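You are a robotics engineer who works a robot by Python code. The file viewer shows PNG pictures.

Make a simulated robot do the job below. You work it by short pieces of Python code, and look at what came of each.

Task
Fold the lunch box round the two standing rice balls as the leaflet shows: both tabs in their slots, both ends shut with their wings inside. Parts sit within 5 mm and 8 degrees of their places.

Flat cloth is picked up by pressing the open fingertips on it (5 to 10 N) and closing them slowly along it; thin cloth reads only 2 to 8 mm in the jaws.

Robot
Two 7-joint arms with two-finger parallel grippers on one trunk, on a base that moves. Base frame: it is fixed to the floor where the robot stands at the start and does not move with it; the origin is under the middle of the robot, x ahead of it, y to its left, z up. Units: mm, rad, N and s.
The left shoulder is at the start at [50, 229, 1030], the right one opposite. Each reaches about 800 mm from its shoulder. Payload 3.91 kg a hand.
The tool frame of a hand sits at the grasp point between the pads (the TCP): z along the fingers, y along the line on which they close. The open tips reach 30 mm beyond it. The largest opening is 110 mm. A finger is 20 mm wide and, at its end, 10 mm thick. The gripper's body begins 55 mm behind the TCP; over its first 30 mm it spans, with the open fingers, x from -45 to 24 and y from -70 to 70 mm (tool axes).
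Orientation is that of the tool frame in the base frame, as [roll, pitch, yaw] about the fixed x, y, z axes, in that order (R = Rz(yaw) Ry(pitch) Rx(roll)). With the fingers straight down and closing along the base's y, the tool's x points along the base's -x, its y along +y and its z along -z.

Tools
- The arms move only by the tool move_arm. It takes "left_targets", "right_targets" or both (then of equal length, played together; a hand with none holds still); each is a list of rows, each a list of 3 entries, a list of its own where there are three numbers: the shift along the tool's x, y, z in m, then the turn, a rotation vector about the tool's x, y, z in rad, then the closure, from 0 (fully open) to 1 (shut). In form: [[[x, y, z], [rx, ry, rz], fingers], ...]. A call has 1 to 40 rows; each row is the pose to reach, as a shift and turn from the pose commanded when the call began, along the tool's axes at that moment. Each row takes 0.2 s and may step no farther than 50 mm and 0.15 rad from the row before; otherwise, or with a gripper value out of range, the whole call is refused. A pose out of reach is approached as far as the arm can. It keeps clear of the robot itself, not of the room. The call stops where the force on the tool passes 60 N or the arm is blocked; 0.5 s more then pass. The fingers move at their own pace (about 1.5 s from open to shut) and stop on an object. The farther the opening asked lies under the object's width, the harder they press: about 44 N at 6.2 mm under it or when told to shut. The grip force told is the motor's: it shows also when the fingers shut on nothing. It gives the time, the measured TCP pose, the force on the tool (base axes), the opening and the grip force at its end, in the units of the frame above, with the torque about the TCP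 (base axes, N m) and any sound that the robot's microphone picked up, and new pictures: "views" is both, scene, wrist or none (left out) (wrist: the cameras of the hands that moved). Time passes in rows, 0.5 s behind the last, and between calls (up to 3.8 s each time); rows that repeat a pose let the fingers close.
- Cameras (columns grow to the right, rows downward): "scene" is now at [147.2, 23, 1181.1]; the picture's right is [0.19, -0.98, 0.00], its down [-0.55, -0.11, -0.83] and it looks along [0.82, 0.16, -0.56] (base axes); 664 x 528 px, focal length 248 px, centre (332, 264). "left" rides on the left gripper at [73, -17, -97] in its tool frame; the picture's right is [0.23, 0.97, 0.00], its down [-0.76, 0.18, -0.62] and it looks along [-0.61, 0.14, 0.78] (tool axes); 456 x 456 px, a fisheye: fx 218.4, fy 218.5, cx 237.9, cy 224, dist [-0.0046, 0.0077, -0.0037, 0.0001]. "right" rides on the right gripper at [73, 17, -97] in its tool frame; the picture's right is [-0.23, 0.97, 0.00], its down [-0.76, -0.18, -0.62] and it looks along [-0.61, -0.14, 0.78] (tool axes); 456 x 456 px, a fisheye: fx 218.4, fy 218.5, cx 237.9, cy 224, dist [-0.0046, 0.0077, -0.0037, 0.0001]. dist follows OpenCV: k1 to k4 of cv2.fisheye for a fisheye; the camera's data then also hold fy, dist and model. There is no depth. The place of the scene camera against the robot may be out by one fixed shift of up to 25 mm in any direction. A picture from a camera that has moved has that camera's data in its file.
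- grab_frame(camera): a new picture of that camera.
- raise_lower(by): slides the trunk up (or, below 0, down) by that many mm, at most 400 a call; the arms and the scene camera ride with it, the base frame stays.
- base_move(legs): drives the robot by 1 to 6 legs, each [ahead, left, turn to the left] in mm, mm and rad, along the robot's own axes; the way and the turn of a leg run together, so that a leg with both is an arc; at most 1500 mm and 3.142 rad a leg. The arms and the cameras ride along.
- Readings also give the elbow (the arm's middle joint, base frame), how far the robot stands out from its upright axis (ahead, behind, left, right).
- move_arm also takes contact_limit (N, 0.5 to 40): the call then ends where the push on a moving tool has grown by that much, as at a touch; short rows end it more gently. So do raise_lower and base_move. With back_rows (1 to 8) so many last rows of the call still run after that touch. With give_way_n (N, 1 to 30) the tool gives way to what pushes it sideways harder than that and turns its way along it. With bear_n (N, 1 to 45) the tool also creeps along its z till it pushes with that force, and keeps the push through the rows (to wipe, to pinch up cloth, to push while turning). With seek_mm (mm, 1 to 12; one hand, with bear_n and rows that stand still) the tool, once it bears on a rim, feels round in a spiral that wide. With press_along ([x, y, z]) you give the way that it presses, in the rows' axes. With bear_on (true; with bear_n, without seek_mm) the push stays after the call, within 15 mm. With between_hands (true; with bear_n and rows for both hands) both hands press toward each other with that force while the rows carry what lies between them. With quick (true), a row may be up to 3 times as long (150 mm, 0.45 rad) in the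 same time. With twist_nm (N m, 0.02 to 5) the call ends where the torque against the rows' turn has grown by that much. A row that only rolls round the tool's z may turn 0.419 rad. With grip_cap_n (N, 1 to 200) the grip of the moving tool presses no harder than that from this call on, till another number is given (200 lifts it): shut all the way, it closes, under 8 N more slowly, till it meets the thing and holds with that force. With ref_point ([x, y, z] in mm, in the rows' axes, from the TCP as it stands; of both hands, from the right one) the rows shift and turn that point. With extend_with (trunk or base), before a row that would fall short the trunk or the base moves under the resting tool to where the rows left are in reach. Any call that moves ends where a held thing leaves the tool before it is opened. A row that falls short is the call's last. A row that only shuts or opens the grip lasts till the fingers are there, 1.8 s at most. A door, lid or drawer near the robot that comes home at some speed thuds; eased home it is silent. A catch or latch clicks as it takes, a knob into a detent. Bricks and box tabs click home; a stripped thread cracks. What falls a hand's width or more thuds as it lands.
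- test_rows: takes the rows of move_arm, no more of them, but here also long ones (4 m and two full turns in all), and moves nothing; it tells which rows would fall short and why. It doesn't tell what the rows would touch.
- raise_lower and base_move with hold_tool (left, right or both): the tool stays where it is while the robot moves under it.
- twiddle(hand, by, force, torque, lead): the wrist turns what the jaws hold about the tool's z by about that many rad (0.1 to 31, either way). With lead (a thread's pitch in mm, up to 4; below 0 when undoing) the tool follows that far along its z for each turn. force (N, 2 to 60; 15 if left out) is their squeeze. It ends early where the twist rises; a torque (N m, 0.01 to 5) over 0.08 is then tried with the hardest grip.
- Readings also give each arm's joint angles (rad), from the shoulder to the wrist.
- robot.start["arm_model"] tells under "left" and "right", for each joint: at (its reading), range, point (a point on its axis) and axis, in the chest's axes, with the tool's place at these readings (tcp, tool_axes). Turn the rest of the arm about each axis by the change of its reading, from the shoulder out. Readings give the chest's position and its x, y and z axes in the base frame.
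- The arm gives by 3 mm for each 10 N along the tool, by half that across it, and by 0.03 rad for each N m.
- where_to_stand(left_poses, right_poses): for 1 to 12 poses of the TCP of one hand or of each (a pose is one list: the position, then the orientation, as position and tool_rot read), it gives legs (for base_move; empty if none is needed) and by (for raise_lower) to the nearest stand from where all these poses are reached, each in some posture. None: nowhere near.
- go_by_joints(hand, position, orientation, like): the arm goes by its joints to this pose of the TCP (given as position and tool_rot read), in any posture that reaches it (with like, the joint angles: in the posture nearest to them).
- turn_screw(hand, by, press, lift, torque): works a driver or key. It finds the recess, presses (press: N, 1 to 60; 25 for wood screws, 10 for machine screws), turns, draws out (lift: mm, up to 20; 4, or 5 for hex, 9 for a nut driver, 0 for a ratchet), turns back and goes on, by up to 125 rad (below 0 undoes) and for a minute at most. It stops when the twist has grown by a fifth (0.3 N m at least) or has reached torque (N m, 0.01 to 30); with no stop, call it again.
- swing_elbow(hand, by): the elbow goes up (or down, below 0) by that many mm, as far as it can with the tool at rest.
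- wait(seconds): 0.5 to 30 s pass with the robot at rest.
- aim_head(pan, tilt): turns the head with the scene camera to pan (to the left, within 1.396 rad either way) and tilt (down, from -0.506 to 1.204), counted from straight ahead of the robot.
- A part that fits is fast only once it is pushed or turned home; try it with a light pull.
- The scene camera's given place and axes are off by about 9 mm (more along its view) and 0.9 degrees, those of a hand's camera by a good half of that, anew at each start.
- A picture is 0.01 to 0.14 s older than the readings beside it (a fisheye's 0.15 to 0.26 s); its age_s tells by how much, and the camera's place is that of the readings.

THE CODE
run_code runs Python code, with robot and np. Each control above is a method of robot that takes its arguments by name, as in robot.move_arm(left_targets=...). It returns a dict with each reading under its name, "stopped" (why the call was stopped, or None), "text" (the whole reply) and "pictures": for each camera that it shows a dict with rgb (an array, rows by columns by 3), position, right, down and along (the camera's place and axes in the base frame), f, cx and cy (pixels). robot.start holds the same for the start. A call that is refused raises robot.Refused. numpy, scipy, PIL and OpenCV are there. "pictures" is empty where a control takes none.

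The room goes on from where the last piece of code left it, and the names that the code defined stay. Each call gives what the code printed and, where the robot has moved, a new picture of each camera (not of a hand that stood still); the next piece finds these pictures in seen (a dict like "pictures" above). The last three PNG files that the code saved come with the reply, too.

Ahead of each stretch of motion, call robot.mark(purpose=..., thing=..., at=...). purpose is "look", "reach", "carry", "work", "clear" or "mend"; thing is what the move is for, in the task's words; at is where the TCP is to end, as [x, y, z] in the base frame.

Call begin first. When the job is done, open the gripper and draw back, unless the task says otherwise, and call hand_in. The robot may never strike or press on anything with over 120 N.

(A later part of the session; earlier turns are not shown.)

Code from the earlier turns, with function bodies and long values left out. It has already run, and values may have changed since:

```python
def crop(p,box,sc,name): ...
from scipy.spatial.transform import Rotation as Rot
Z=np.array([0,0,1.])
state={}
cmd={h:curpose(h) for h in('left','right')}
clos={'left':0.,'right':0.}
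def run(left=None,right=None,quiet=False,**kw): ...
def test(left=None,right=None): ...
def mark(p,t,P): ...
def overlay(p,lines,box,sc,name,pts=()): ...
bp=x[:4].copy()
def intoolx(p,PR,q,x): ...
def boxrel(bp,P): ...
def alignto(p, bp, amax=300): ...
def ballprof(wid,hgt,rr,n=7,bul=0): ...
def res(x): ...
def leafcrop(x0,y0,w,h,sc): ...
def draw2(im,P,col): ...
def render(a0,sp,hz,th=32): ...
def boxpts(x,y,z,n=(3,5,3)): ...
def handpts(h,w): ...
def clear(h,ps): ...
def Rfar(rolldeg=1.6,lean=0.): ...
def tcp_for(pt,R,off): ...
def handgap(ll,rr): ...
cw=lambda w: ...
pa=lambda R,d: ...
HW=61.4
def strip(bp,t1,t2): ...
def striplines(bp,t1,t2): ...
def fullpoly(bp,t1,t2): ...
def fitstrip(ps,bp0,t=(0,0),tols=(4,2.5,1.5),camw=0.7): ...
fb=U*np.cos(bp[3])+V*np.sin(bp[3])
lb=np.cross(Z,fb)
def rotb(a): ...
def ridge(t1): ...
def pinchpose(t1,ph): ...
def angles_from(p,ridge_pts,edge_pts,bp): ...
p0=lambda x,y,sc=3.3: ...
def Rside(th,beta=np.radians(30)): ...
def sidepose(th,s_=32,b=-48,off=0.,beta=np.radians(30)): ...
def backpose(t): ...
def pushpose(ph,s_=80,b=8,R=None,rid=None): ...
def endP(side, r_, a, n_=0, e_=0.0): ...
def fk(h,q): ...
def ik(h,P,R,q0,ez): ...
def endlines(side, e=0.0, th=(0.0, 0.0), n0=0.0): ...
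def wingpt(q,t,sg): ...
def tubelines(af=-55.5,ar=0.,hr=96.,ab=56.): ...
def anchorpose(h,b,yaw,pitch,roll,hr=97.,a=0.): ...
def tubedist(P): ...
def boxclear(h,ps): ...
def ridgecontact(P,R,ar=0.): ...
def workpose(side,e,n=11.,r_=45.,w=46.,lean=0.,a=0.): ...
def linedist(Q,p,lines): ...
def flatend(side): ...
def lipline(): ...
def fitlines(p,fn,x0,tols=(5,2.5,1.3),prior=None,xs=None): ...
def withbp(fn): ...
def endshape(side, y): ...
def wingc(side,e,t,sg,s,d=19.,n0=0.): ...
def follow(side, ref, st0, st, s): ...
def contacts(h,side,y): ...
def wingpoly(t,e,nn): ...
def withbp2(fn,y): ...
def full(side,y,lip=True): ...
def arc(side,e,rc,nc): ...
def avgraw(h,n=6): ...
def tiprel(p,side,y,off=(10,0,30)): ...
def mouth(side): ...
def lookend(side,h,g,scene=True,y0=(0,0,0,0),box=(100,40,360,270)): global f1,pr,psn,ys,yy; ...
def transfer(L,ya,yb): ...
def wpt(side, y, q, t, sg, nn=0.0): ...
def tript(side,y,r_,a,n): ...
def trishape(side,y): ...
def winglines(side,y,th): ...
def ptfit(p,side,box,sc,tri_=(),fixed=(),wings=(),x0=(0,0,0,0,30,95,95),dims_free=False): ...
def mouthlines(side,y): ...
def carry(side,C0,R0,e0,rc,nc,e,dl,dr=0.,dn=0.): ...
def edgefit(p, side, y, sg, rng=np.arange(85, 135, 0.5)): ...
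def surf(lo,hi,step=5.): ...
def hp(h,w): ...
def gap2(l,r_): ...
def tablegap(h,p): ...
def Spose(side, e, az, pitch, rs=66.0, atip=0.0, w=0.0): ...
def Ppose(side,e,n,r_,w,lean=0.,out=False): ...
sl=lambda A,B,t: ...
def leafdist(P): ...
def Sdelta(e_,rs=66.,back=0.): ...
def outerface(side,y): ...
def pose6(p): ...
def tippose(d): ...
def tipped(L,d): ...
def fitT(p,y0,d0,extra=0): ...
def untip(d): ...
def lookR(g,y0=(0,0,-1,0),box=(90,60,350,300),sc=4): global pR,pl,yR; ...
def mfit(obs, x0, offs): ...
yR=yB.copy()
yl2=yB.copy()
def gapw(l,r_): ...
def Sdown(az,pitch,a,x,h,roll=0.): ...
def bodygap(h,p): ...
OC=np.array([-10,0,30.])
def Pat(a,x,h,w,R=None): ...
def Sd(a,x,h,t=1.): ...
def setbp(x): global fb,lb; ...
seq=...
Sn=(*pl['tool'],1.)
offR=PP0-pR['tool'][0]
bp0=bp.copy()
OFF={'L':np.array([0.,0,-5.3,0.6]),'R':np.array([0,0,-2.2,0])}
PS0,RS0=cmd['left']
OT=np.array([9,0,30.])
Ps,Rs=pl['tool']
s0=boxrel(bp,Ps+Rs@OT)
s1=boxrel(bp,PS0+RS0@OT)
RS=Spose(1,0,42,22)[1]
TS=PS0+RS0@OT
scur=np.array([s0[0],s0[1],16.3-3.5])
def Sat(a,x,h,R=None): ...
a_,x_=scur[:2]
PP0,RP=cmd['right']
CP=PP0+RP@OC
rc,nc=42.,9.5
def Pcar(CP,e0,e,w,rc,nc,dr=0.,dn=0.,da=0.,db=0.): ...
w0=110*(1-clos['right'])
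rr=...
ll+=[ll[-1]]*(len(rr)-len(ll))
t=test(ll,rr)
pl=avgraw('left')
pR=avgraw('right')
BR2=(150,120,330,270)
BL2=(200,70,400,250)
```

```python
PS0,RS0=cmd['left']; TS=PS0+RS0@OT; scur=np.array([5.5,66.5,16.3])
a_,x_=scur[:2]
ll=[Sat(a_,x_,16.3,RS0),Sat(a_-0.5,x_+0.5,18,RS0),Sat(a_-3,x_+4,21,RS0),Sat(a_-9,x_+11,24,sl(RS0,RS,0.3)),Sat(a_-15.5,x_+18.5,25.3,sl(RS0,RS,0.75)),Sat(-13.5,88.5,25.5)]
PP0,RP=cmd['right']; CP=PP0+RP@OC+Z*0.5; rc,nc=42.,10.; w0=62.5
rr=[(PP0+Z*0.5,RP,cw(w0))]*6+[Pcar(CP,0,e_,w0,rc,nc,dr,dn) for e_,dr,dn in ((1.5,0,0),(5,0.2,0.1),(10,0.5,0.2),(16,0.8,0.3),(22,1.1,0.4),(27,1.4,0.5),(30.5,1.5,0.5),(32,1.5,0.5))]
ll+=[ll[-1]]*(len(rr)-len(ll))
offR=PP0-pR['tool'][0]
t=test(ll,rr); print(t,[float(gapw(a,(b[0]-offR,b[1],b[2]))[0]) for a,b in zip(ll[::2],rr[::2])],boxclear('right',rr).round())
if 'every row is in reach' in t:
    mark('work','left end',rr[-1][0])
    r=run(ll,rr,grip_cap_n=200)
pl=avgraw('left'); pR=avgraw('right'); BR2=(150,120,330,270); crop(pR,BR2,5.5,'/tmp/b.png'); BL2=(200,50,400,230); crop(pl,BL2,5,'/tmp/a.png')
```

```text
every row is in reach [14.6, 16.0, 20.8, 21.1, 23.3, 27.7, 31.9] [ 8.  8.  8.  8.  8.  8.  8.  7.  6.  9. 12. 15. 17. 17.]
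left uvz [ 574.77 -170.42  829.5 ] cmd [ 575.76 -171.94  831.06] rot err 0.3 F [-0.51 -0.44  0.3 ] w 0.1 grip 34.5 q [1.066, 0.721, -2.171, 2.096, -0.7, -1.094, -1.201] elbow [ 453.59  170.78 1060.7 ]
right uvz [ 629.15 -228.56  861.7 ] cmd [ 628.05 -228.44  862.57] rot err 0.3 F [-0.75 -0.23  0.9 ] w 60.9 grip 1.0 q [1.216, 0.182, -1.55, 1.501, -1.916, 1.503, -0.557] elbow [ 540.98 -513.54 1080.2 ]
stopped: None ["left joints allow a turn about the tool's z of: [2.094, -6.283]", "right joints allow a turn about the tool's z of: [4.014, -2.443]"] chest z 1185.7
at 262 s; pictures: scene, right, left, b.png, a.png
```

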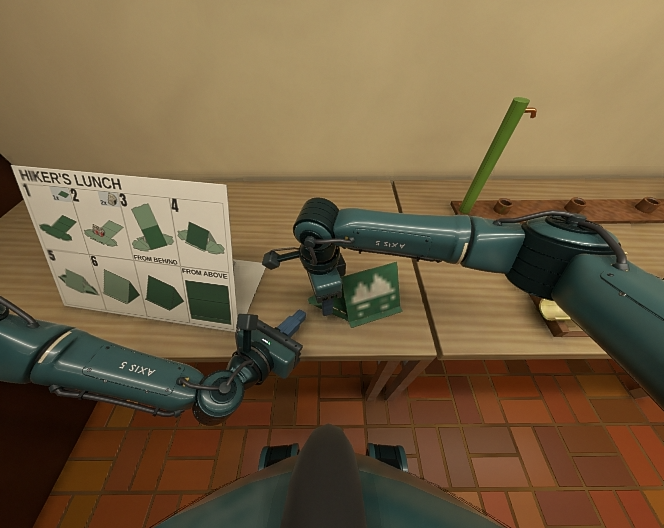

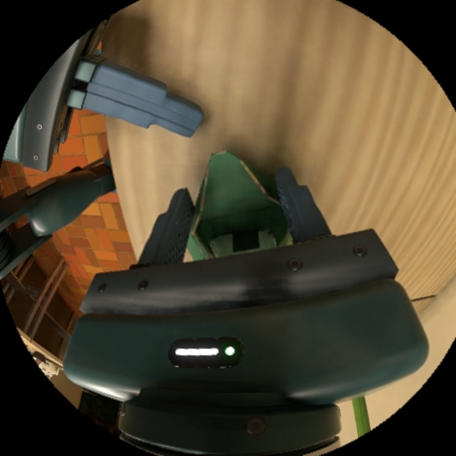

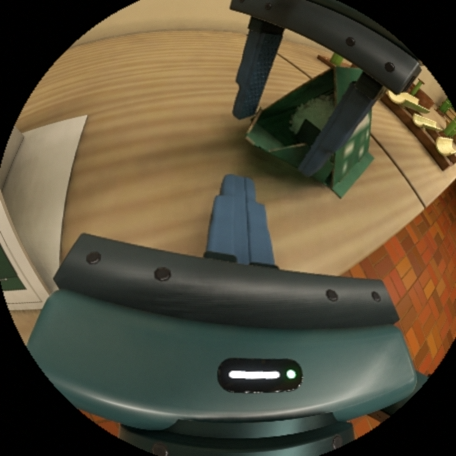

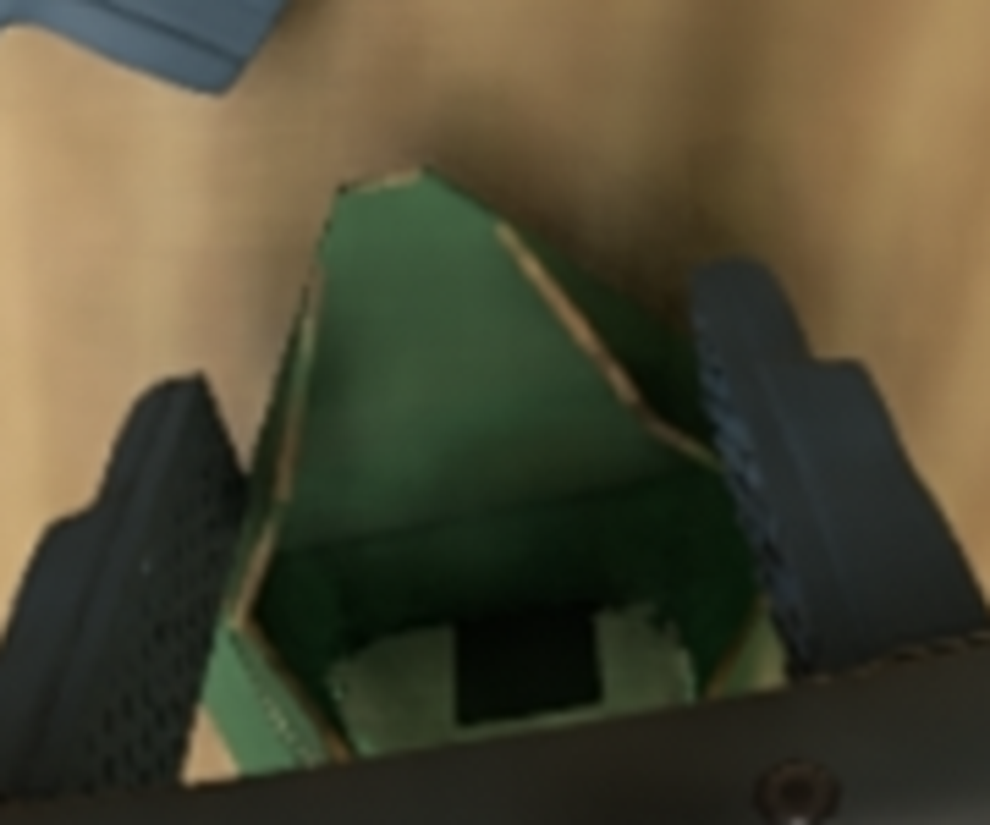

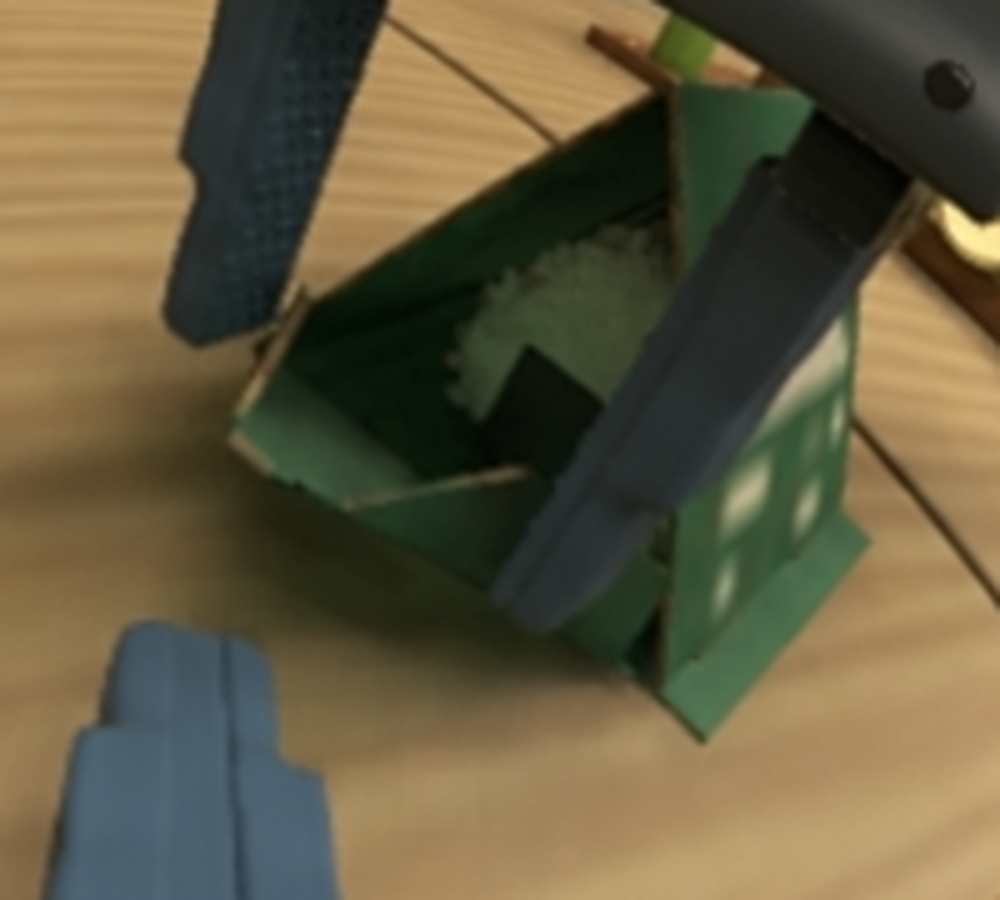

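```python
oL=(pl,'L',BL2,5,[('f',(-69.5,61.4,-1),(703,742)),('f',(-69.5,-61.4,-1),(870,543)),('f',(0,61.4,95),(675,85)),('t',(84.7,4.4),(237,430)),('t',(84.7,-4.4),(277,466)),('w',(-1,(10.3,74.6)),(348,505)),('w',(-1,(39.3,63.4)),(525,470)),('w',(1,(60,26.7)),(305,290))])
oR=(pR,'R',BR2,5.5,[('t',(84.7,-4.4),(345,195)),('t',(84.7,4.4),(422,180)),('w',(1,(39.3,63.4)),(640,410)),('w',(-1,(39.3,63.4)),(283,505)),('w',(-1,(60,26.7)),(240,622)),('w',(1,(10.3,74.6)),(502,228))])
x0=[0,-3,0,0,28,95,95]
a1=mfit([oL],x0,OFF); a2=mfit([oR],x0,OFF); yB=mfit([oL,oR],x0,OFF)
def showfit(yB):
    global yR,yl2
    yR=yB.copy(); yR[:4]+=OFF['R']; yl2=yB.copy(); yl2[:4]+=OFF['L']
    print('P',tiprel(pR,1,yR,(-10,0,32)),'\nS',tiprel(pl,1,yl2,(9,0,30)))
    ln=lambda y:winglines(1,y,{-1:y[5],1:y[6]})+mouthlines(1,y)+[[tript(1,y,r_,a,1) for r_,a in ((74.6,-10.3),(84.7,-4.4),(84.7,4.4),(74.6,10.3))]]+withbp2(lambda:[lipline()],y)
    overlay(pR,ln(yR),BR2,5.5,'/tmp/b.png'); overlay(pl,ln(yl2),BL2,5,'/tmp/a.png')
showfit(yB)
```

```text
[ 1.61 -4.23 -0.03 -0.09 30.32 92.54 85.62] res [0.5, 0.3, 0.5, -0.1, -1.9, 0.3, -0.3, -0.1, 1.1, 0.3, -1.5, 0.3, 0.5, -0.7, 0.3, -0.5, -0.1]
[ 3.24 -4.17 -0.02  0.63 28.52 85.7  91.35] res [0.1, 0.7, 0.2, -0.1, 0.5, 3.2, -0.0, -1.1, 0.1, 0.2, -1.5, -2.0, -0.0]
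[ 1.46 -3.    0.25  0.03 30.39 88.63 89.17] res [0.1, 0.5, 0.2, -0.2, -2.5, -0.1, -1.3, 0.0, 0.0, 0.5, -2.4, 0.5, 0.9, 0.2, 0.4, 0.1, -0.3, 1.7, 0.1, 1.0, 1.3, 4.0, 0.5, -0.2, -0.0, -0.4, -1.6, -1.1, 0.5]
P {'a': 0.6, 'x': 32.6, 'h': 31.4, 'r': 44.0, 'n': 10.6, 'lean': 0.0, 'yaxis': [-0.1, -0.0]} 
S {'a': -12.2, 'x': 90.2, 'h': 27.7, 'r': 91.9, 'n': -21.7, 'lean': 43.9, 'yaxis': [37.9, 0.2]}
at 262 s; pictures: b.png, a.png
```

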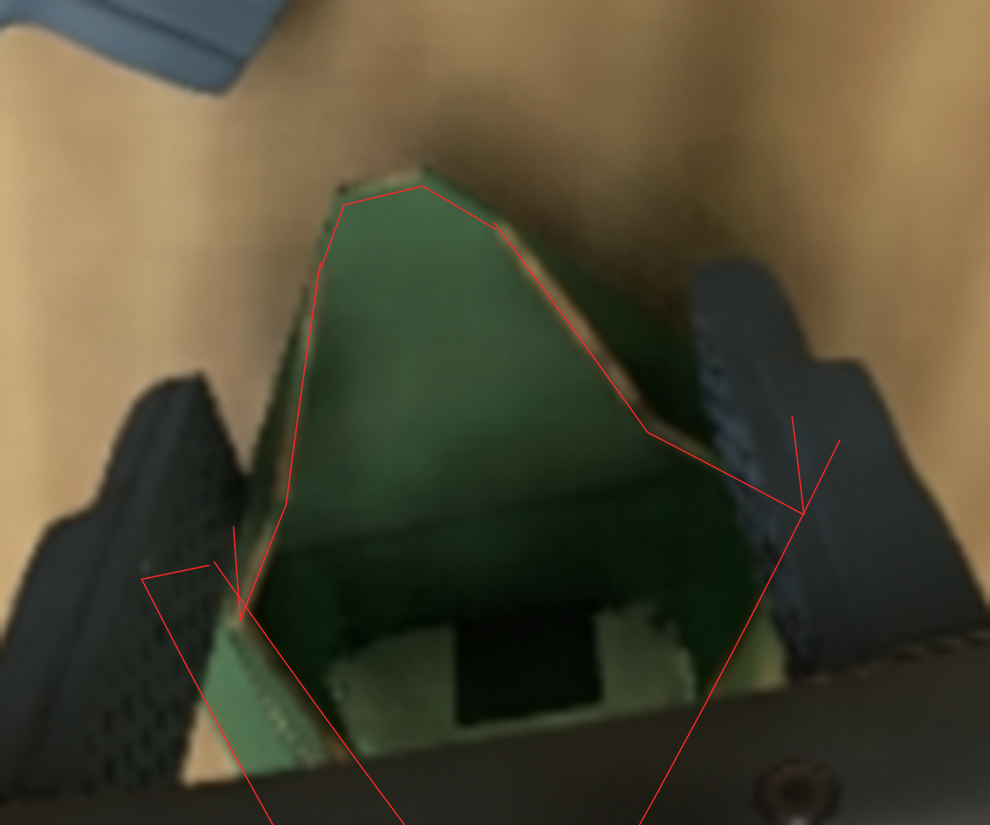

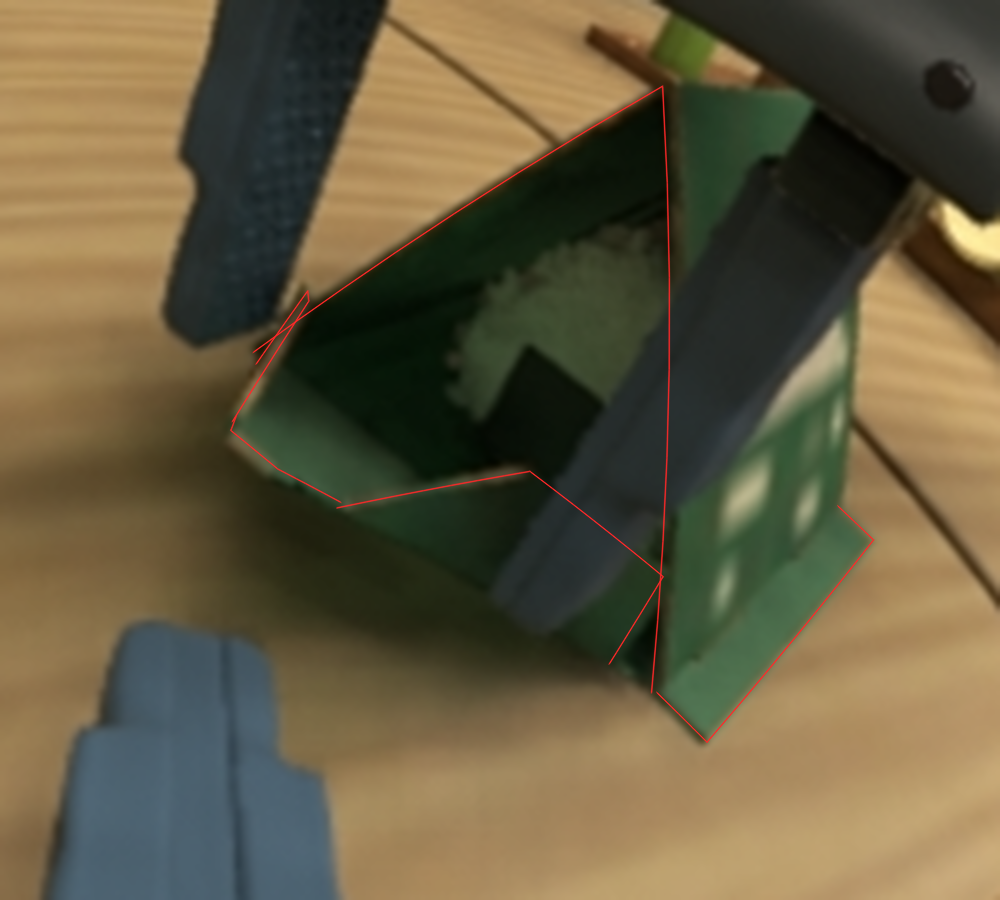

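```python
setbp(bp0+np.array([1.6,-3.6,0,0])); bp0=bp.copy()
PS0,RS0=cmd['left']; TS=PS0+RS0@OT; scur=np.array([-12.4,90.6,25.2]); RS=Spose(1,0,42,22)[1]
print(np.degrees(Rot.from_matrix(RS@RS0.T).magnitude()))
def Sarc(e,rs=66.,back=0.,db=0.):
    P,R,c=Spose(1,e,42,22,rs,-4); q=boxrel(bp,P+R@OT); e_=np.radians(e)
    return Sat(q[0],q[1]-HW+back*np.sin(e_)+db,q[2]-back*np.cos(e_))
ll=[Sat(-11.2,88,25.2),Sat(-8,81,25.5),Sat(-4.2,72.5,26),Sarc(30.4,66.5,4),Sarc(30.4,66,1.6),Sarc(30.4,66,0)]
offL=PS0-pl['tool'][0]; Pn=(*pR['tool'],cw(61))
t=test(ll); print(t,[float(gapw((a[0]-offL,a[1],1),Pn)[0]) for a in ll],[round(bodygap('left',p)-1.6,1) for p in ll])
if 'every row is in reach' in t:
    mark('reach','left end',ll[-1][0])
    r=run(ll,None)
print(state['right_width'],state['right_ft_force'])
pl=avgraw('left'); pR=avgraw('right'); crop(pR,BR2,5.5,'/tmp/b.png'); BL2=(200,70,400,250); crop(pl,BL2,5,'/tmp/a.png')
```

```text
0.0
every row is in reach [30.6, 25.8, 21.7, 19.2, 18.1, 17.5] [np.float64(9.3), np.float64(9.6), np.float64(10.1), np.float64(12.5), np.float64(14.3), np.float64(15.7)]
left uvz [ 593.9  -193.31  836.3 ] cmd [ 595.5  -193.96  837.39] rot err 0.3 F [0.08 0.18 0.2 ] w 0.1 grip 34.1 q [1.087, 0.651, -2.124, 2.058, -0.611, -1.086, -1.232] elbow [ 468.93  155.49 1057.1 ]
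stopped: None ["left joints allow a turn about the tool's z of: [2.094, -6.283]"] chest z 1185.7
62.2 [-1.1, 0.1, -0.6]
at 264 s; pictures: scene, left, b.png, a.png
```

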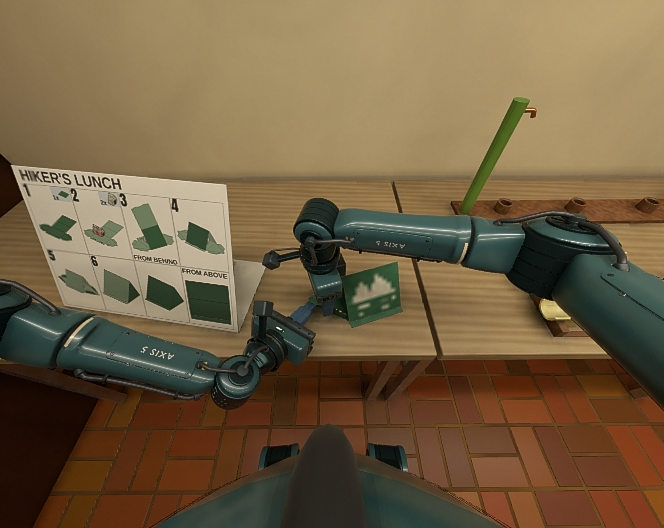

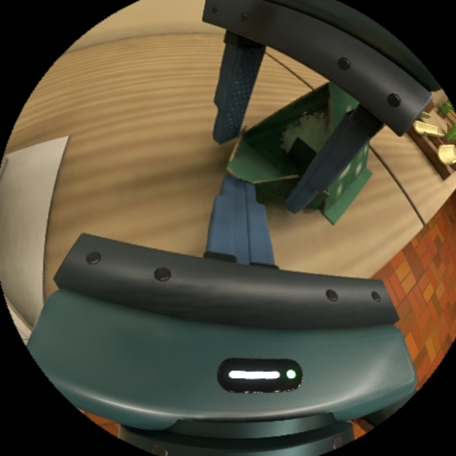

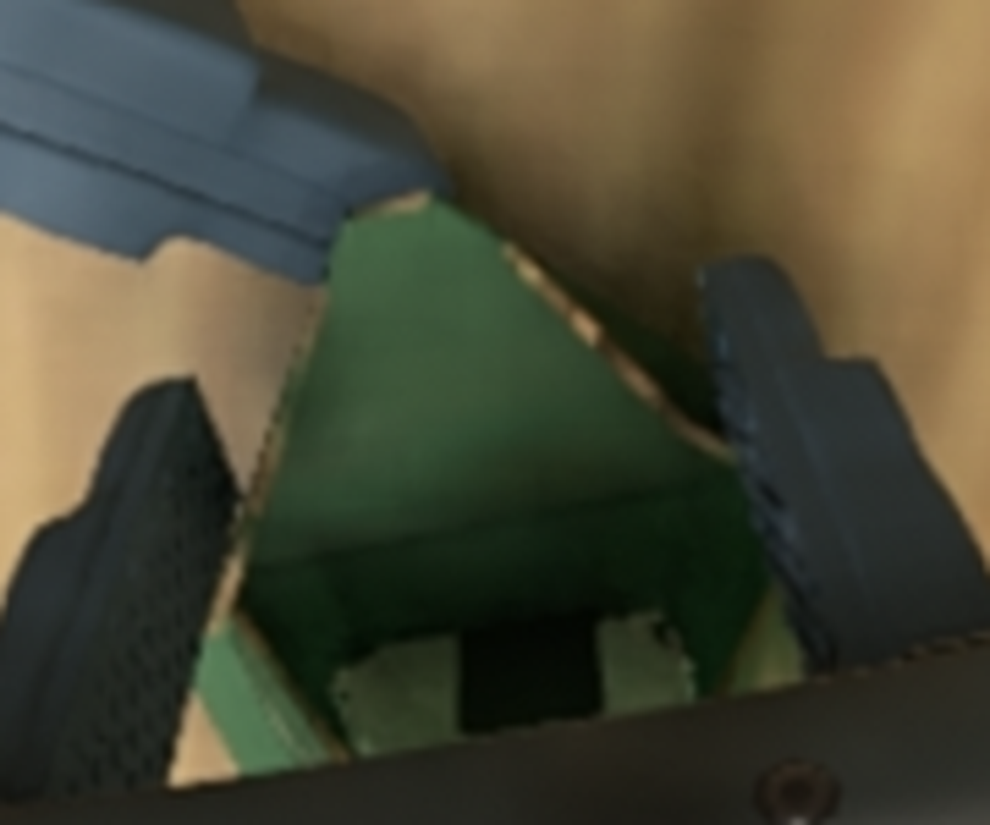

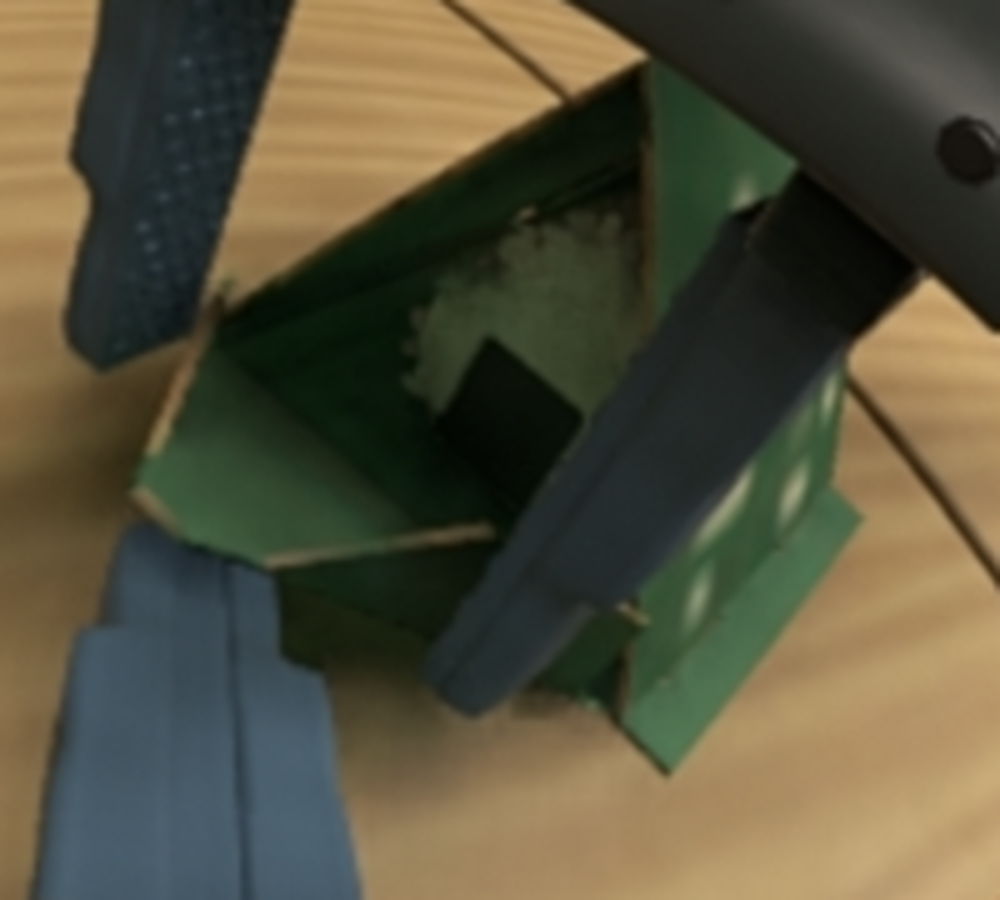

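```python
oL=(pl,'L',BL2,5,[('f',(-69.5,61.4,-1),(668,773)),('f',(-69.5,-61.4,-1),(863,515)),('f',(0,61.4,95),(648,58)),('t',(84.7,4.4),(142,484)),('t',(84.7,-4.4),(186,528)),('w',(-1,(10.3,74.6)),(268,560)),('w',(-1,(39.3,63.4)),(492,528)),('w',(-1,(60,26.7)),(645,622)),('w',(1,(60,26.7)),(225,280))])
oR=(pR,'R',BR2,5.5,[('t',(84.7,-4.4),(347,226)),('t',(84.7,4.4),(428,206)),('w',(1,(39.3,63.4)),(680,425)),('w',(-1,(39.3,63.4)),(252,520)),('w',(-1,(60,26.7)),(210,637)),('w',(1,(10.3,74.6)),(508,248))])
x0=[0,-2,0,0,30,82,82]
a1=mfit([oL],x0,OFF); a2=mfit([oR],x0,OFF); yB=mfit([oL,oR],x0,OFF); showfit(yB)
```

```text
[ 0.01 -1.56  0.32 -0.05 30.84 76.79 72.41] res [0.6, -0.3, -0.1, 0.7, -1.8, 1.1, 0.2, -0.4, 1.3, 0.1, -1.3, 0.7, 0.2, 0.6, -0.8, -0.4, 0.3, -3.0, 0.6]
[-0.64 -6.    0.12 -0.64 27.69 74.52 70.73] res [0.6, 0.1, -0.2, 0.6, 0.3, 0.3, 0.0, -1.2, 0.4, -0.3, -2.3, -0.2, 0.2]
[ 0.04 -1.64  0.54 -0.05 30.73 75.25 73.3 ] res [0.8, -0.5, 0.0, 0.5, -1.6, 0.8, 0.3, -0.5, 1.4, 0.0, -1.3, 0.6, 0.6, 1.0, -0.3, -0.0, 0.7, -3.1, 0.2, 0.1, -0.2, 0.3, 0.9, 0.6, 0.4, -0.7, 1.0, -1.6, -1.9, -1.0, 1.1]
P {'a': 0.7, 'x': 34.6, 'h': 30.8, 'r': 45.5, 'n': 8.8, 'lean': 0.0, 'yaxis': [-0.1, -0.0]} 
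S {'a': -1.0, 'x': 65.8, 'h': 34.1, 'r': 74.0, 'n': -4.4, 'lean': 44.0, 'yaxis': [37.9, 0.2]}
at 264 s; pictures: b.png, a.png
```

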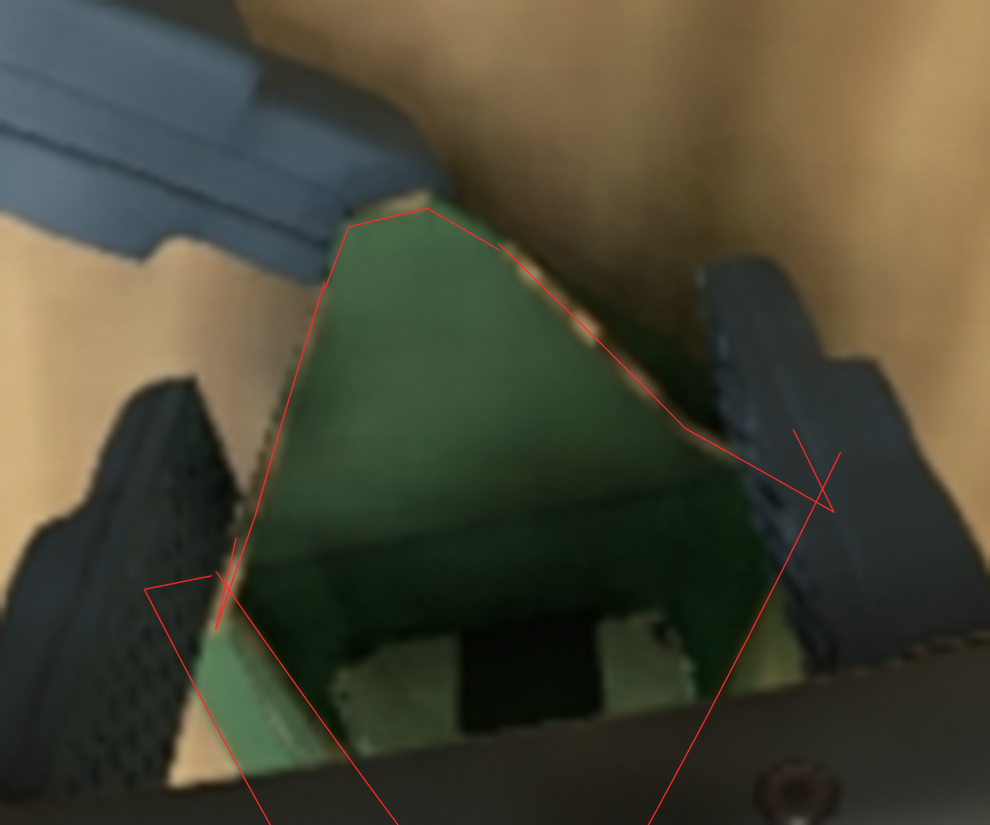

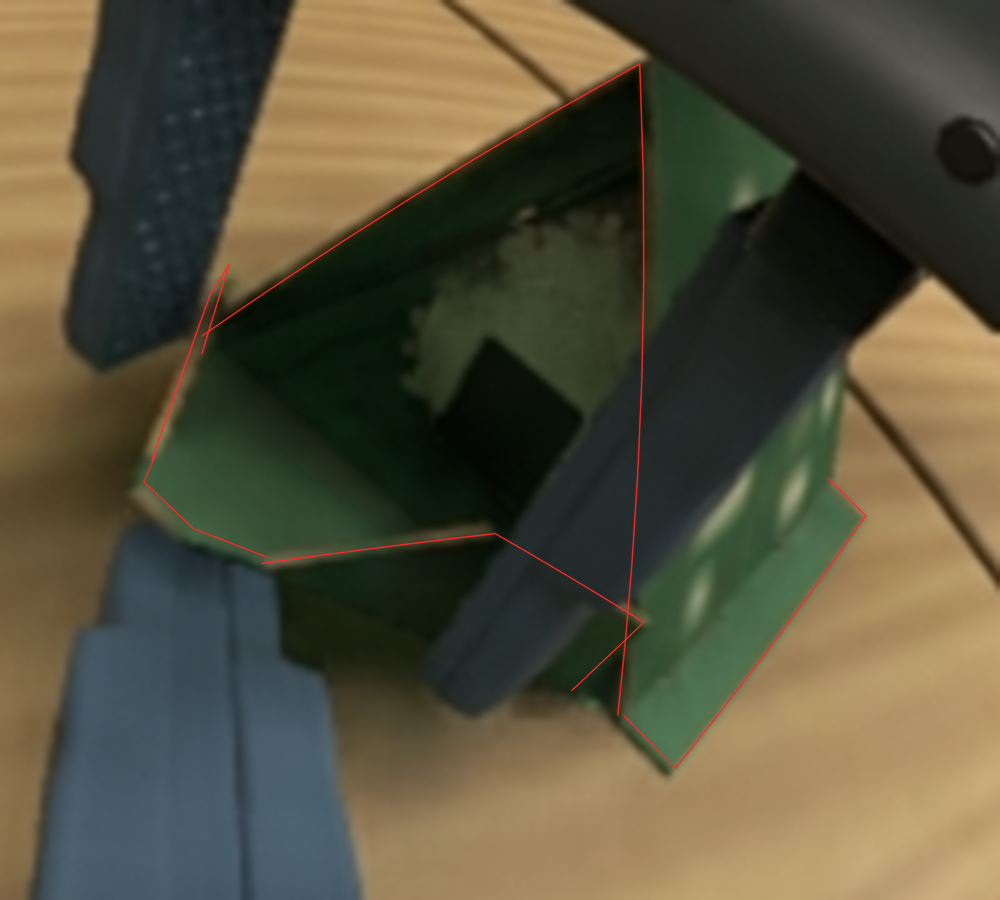

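```python
setbp(bp0+np.array([0.,-2.0,0,0])); bp0=bp.copy()
PP0,RP=cmd['right']; CP=PP0+RP@OC; eP=30.7; rc,nc=45.5,9.
rr=[Pcar(CP,eP,eP,w,rc,nc,dr,dn,da) for w,dr,dn,da in ((58,0.3,0.2,-0.1),(58,0.9,0.6,-0.3),(54,1.5,1.1,-0.5),(54,2.1,1.7,-0.6),(50.5,2.6,2.2,-0.6),(50.5,3,2.6,-0.6),(50.5,3,2.6,-0.6),(50.5,3,2.6,-0.6))]
Sn=(*pl['tool'],1.); offR=PP0-pR['tool'][0]
t=test(None,rr); print(t,[float(gapw(Sn,(b[0]-offR,b[1],b[2]))[0]) for b in rr[::3]],boxclear('right',rr).round())
if 'every row is in reach' in t:
    mark('work','left end wings',rr[-1][0])
    r=run(None,rr,grip_cap_n=12)
print(state['left_ft_force'])
pl=avgraw('left'); pR=avgraw('right'); crop(pR,BR2,5.5,'/tmp/b.png'); crop(pl,BL2,5,'/tmp/a.png')
```

```text
every row is in reach [17.2, 17.7, 16.9] [17. 17. 17. 18. 18. 18. 18. 18.]
right uvz [ 628.65 -232.14  862.7 ] cmd [ 628.72 -232.33  863.27] rot err 0.1 F [-0.16  0.39  0.5 ] w 48.9 grip 1.4 q [1.218, 0.194, -1.55, 1.51, -1.913, 1.506, -0.559] elbow [ 543.89 -520.68 1079.1 ]
stopped: None ["right joints allow a turn about the tool's z of: [4.014, -2.443]"] chest z 1185.7
[0.2, 0.2, 0.3]
at 267 s; pictures: scene, right, b.png, a.png
```

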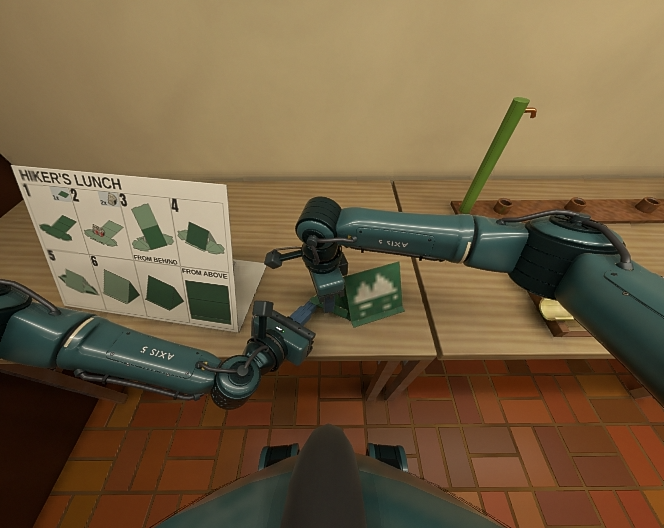

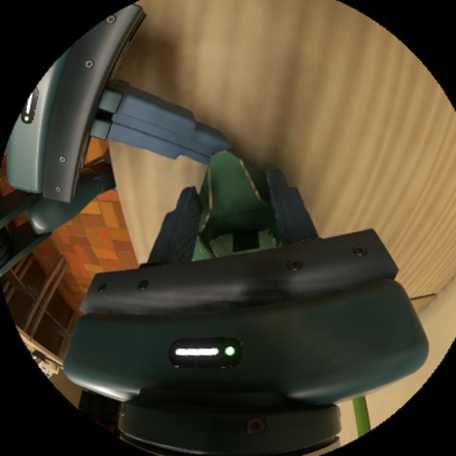

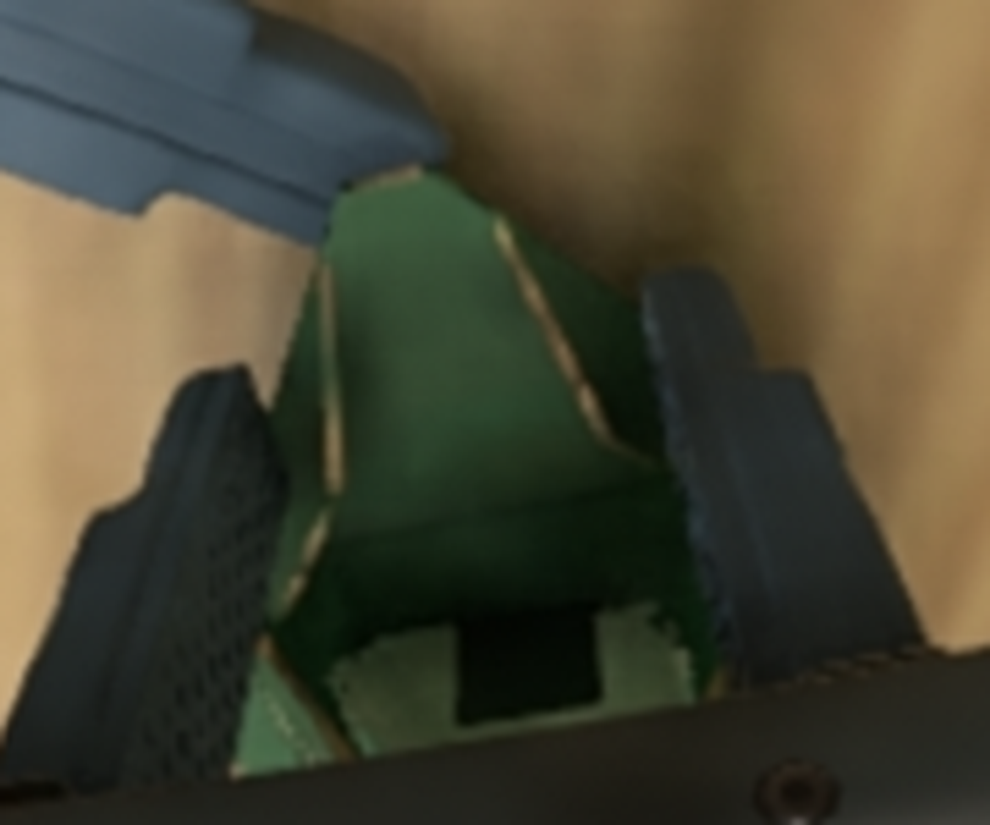

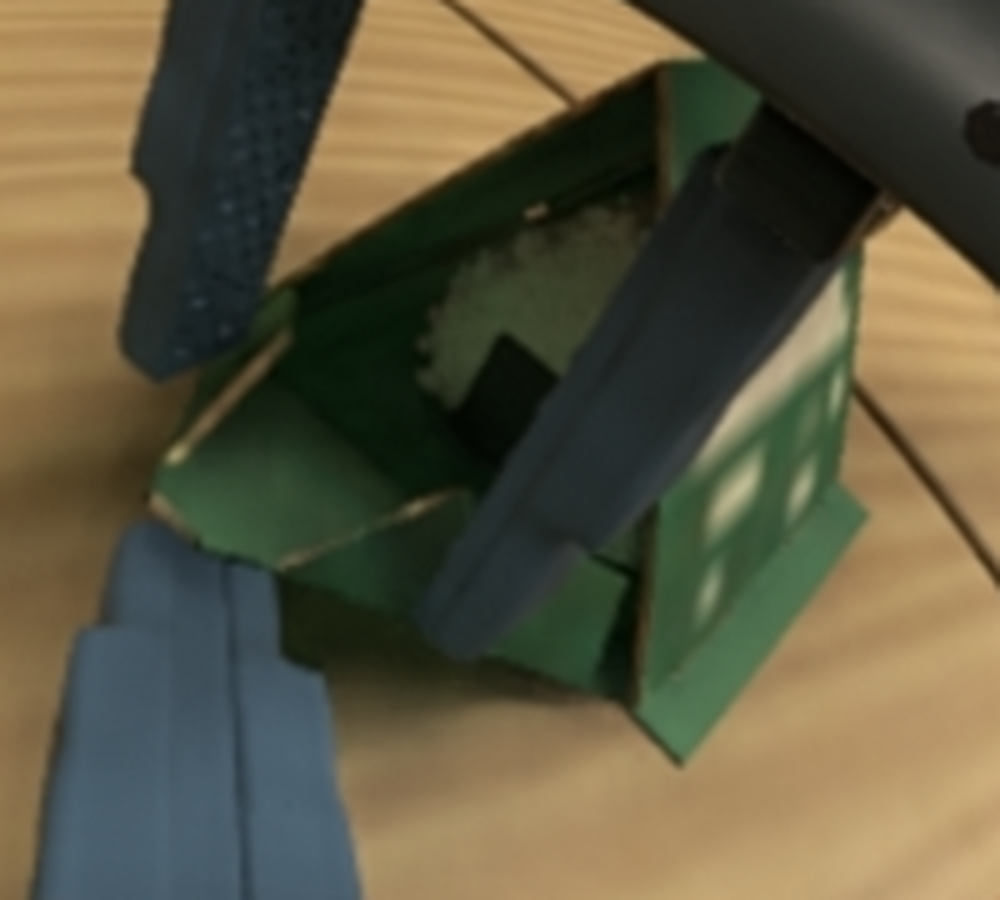

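```python
oL=(pl,'L',BL2,5,[('f',(-69.5,61.4,-1),(681,765)),('f',(-69.5,-61.4,-1),(869,513)),('f',(0,61.4,95),(662,62)),('t',(84.7,4.4),(160,490)),('t',(84.7,-4.4),(203,535)),('w',(-1,(10.3,74.6)),(283,563)),('w',(-1,(39.3,63.4)),(462,488)),('w',(-1,(60,26.7)),(627,573)),('w',(1,(39.3,63.4)),(290,335)),('w',(1,(60,26.7)),(295,287))])
oR=(pR,'R',BR2,5.5,[('t',(84.7,-4.4),(345,198)),('t',(84.7,4.4),(422,180)),('w',(1,(39.3,63.4)),(612,445)),('w',(-1,(39.3,63.4)),(337,497)),('w',(-1,(60,26.7)),(283,612)),('w',(1,(10.3,74.6)),(500,222)),('w',(-1,(10.3,74.6)),(325,268))])
x0=[0,-2,0,0,30,108,108]
a1=mfit([oL],x0,OFF); a2=mfit([oR],x0,OFF); yB=mfit([oL,oR],x0,OFF); showfit(yB)
for th in (100,105,108,111,114,118):
    row=[]
    for e_ in (30,34,38,42,46,51):
        q=boxrel(bp,wpt(1,np.r_[0,0,0,0,e_],(60,26.7),th,1,1)); row.append((round(q[1]-HW,1),round((55.3-q[0])*0.866-(q[2]+1)*0.5-1,1)))
    print(th,[tuple(map(float,x)) for x in row])
```

```text
[  1.06  -5.31   0.14  -0.48  28.   106.63 104.78] res [1.0, -1.5, 0.6, 0.3, -0.5, 0.3, 0.1, -0.3, 1.0, -0.2, -1.4, 0.4, 0.7, 0.1, -1.3, 0.2, -0.6, -0.1, 0.1, 0.7, 0.3]
[  0.54  -1.97   0.03   0.16  30.16 107.65 106.05] res [0.3, 0.8, 0.6, 0.7, -0.1, -0.4, 0.2, 0.0, -0.2, 0.3, -0.6, -0.4, -0.4, -1.4, 0.1]
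[  0.26  -3.32   0.67  -0.11  28.97 108.48 105.38] res [0.9, -0.4, 0.4, 0.4, -0.8, 0.2, -0.0, -0.2, 1.2, 0.0, -1.2, 0.8, 0.5, 0.2, -1.8, 0.7, -0.7, 0.1, -0.5, 1.3, 0.5, 0.8, 0.7, 0.7, -0.0, 0.0, 0.4, 0.2, -0.2, 1.2, -0.6, -0.1, -0.2, -1.3, 1.3]
P {'a': 0.4, 'x': 33.9, 'h': 30.7, 'r': 44.5, 'n': 10.5, 'lean': 0.2, 'yaxis': [-0.0, -0.2]} 
S {'a': -0.1, 'x': 69.5, 'h': 33.7, 'r': 77.1, 'n': -4.2, 'lean': 44.0, 'yaxis': [37.9, 0.2]}
100 [(4.4, -1.2), (2.7, -1.4), (1.0, -1.4), (-0.8, -1.4), (-2.5, -1.4), (-4.6, -1.2)]
105 [(3.8, 0.3), (2.2, 0.2), (0.5, 0.2), (-1.2, 0.2), (-2.9, 0.2), (-4.9, 0.4)]
108 [(3.5, 1.3), (1.9, 1.2), (0.2, 1.1), (-1.4, 1.1), (-3.0, 1.2), (-5.1, 1.4)]
111 [(3.2, 2.2), (1.6, 2.1), (0.0, 2.1), (-1.6, 2.1), (-3.2, 2.2), (-5.1, 2.4)]
114 [(3.0, 3.2), (1.4, 3.1), (-0.1, 3.1), (-1.7, 3.1), (-3.3, 3.2), (-5.2, 3.4)]
118 [(2.7, 4.5), (1.2, 4.4), (-0.3, 4.4), (-1.8, 4.4), (-3.3, 4.5), (-5.2, 4.7)]
at 267 s; pictures: b.png, a.png
```

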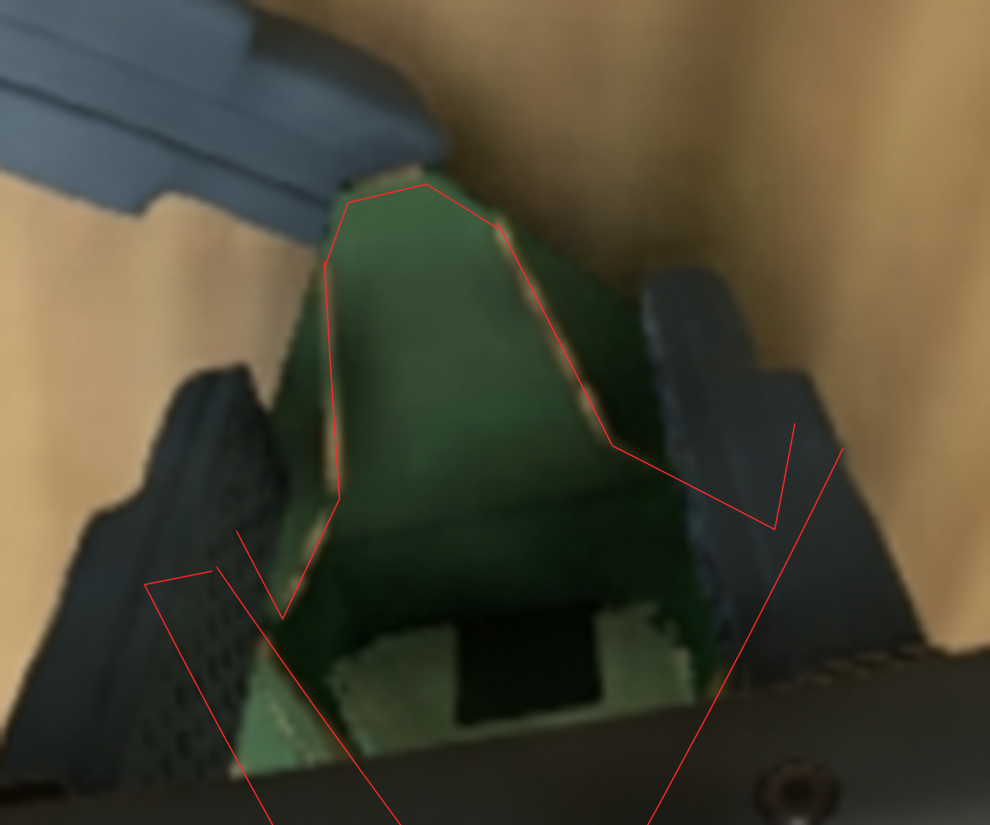

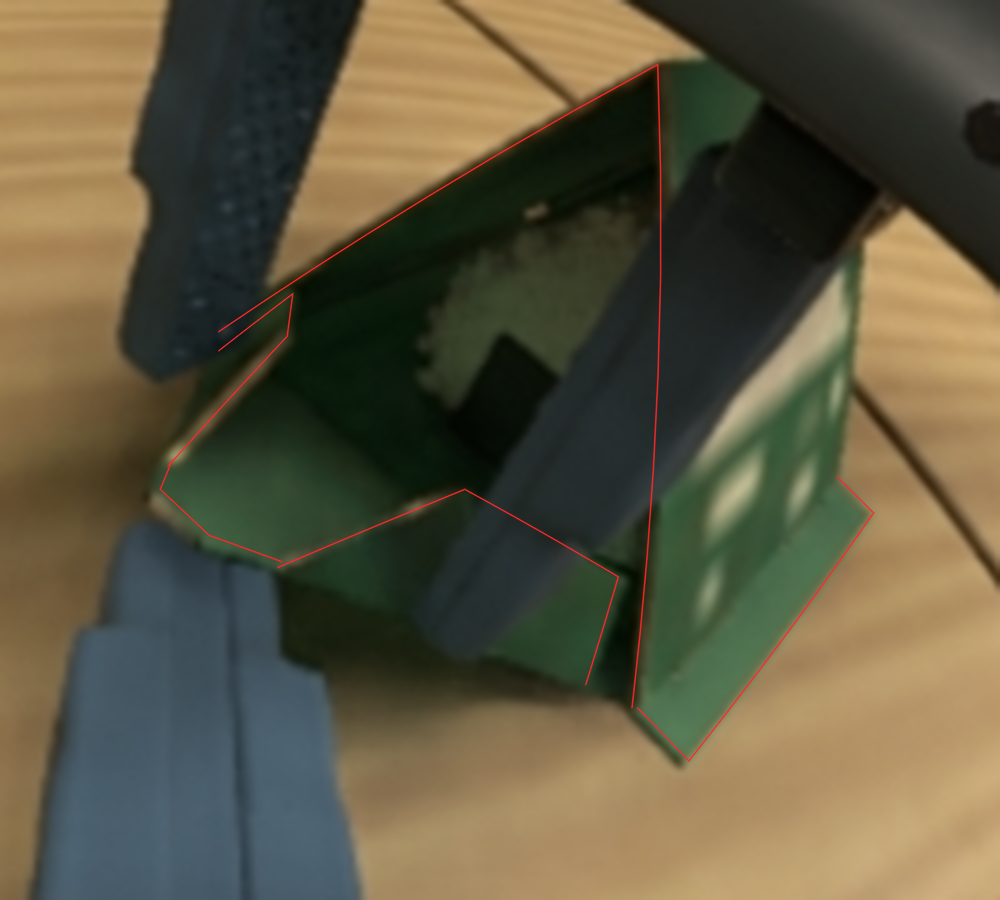

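```python
setbp(bp0+np.array([0.4,-3.4,0,0])); bp0=bp.copy()
PP0,RP=cmd['right']; CP=PP0+RP@OC; PS0,RS=cmd['left']; eP=29.; rc,nc=44.5,10.5
def Pc2(e,dl,db,w):
    R=Rot.from_rotvec(fb*np.radians(dl)).as_matrix()@RP
    return (CP-arc(1,eP,rc,nc)+arc(1,e,rc,nc)-lb*db-fb*0.3-R@OC,R,cw(w))
st=((29,0,0),(29,0,0.2),(29,0,0.4),(29.3,0,0.5),(30.5,0.4,0.7),(32.5,1.2,0.9),(35.5,2.4,1.1),(39,3.8,1.3),(42.5,5.2,1.4),(46,6.6,1.5),(49,7.8,1.5),(51.2,8.7,1.5),(52,9,1.5))
rr=[Pc2(e_,dl,db,45.5) for e_,dl,db in st]
ll=[(PS0-arc(1,eP,71,-1)+arc(1,e_,71,-1)-lb*db,RS,1) for e_,dl,db in st]
print(np.array([fb,lb,Z])@rr[-1][1][:,2])
offR=PP0-pR['tool'][0]; offL=PS0-pl['tool'][0]
t=test(ll,rr); print(t,[float(gapw((a[0]-offL,a[1],1),(b[0]-offR,b[1],b[2]))[0]) for a,b in zip(ll[::3],rr[::3])],boxclear('right',rr).round())
if 'every row is in reach' in t and rr[-1][1][:,2]@lb>0:
    mark('work','left end',ll[-1][0])
    r=run(ll,rr,grip_cap_n=12)
pl=avgraw('left'); pR=avgraw('right'); BR2=(150,125,330,275); crop(pR,BR2,5.5,'/tmp/b.png'); BL2=(200,80,400,260); crop(pl,BL2,5,'/tmp/a.png')
```

```text
[ 0.    0.15 -0.99]
every row is in reach [15.9, 15.9, 15.8, 14.9, 13.9] [18. 18. 18. 18. 19. 19. 20. 21. 22. 20. 17. 15. 15.]
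left uvz [ 601.03 -210.95  857.8 ] cmd [ 601.7  -212.54  859.18] rot err 0.3 F [-0.36  1.23  0.6 ] w 0.1 grip 34.1 q [1.138, 0.609, -2.101, 2.091, -0.515, -1.117, -1.279] elbow [ 479.47  143.27 1065.3 ]
right uvz [ 636.45 -252.1   874.4 ] cmd [ 635.09 -252.36  875.25] rot err 0.2 F [ 0.13 -0.48  1.3 ] w 45.6 grip 1.0 q [1.192, 0.326, -1.471, 1.578, -1.836, 1.424, -0.653] elbow [ 532.07 -559.93 1080.  ]
stopped: None ["left joints allow a turn about the tool's z of: [2.094, -5.411]", "right joints allow a turn about the tool's z of: [4.014, -2.269]"] chest z 1185.7
at 270 s; pictures: scene, right, left, b.png, a.png
```

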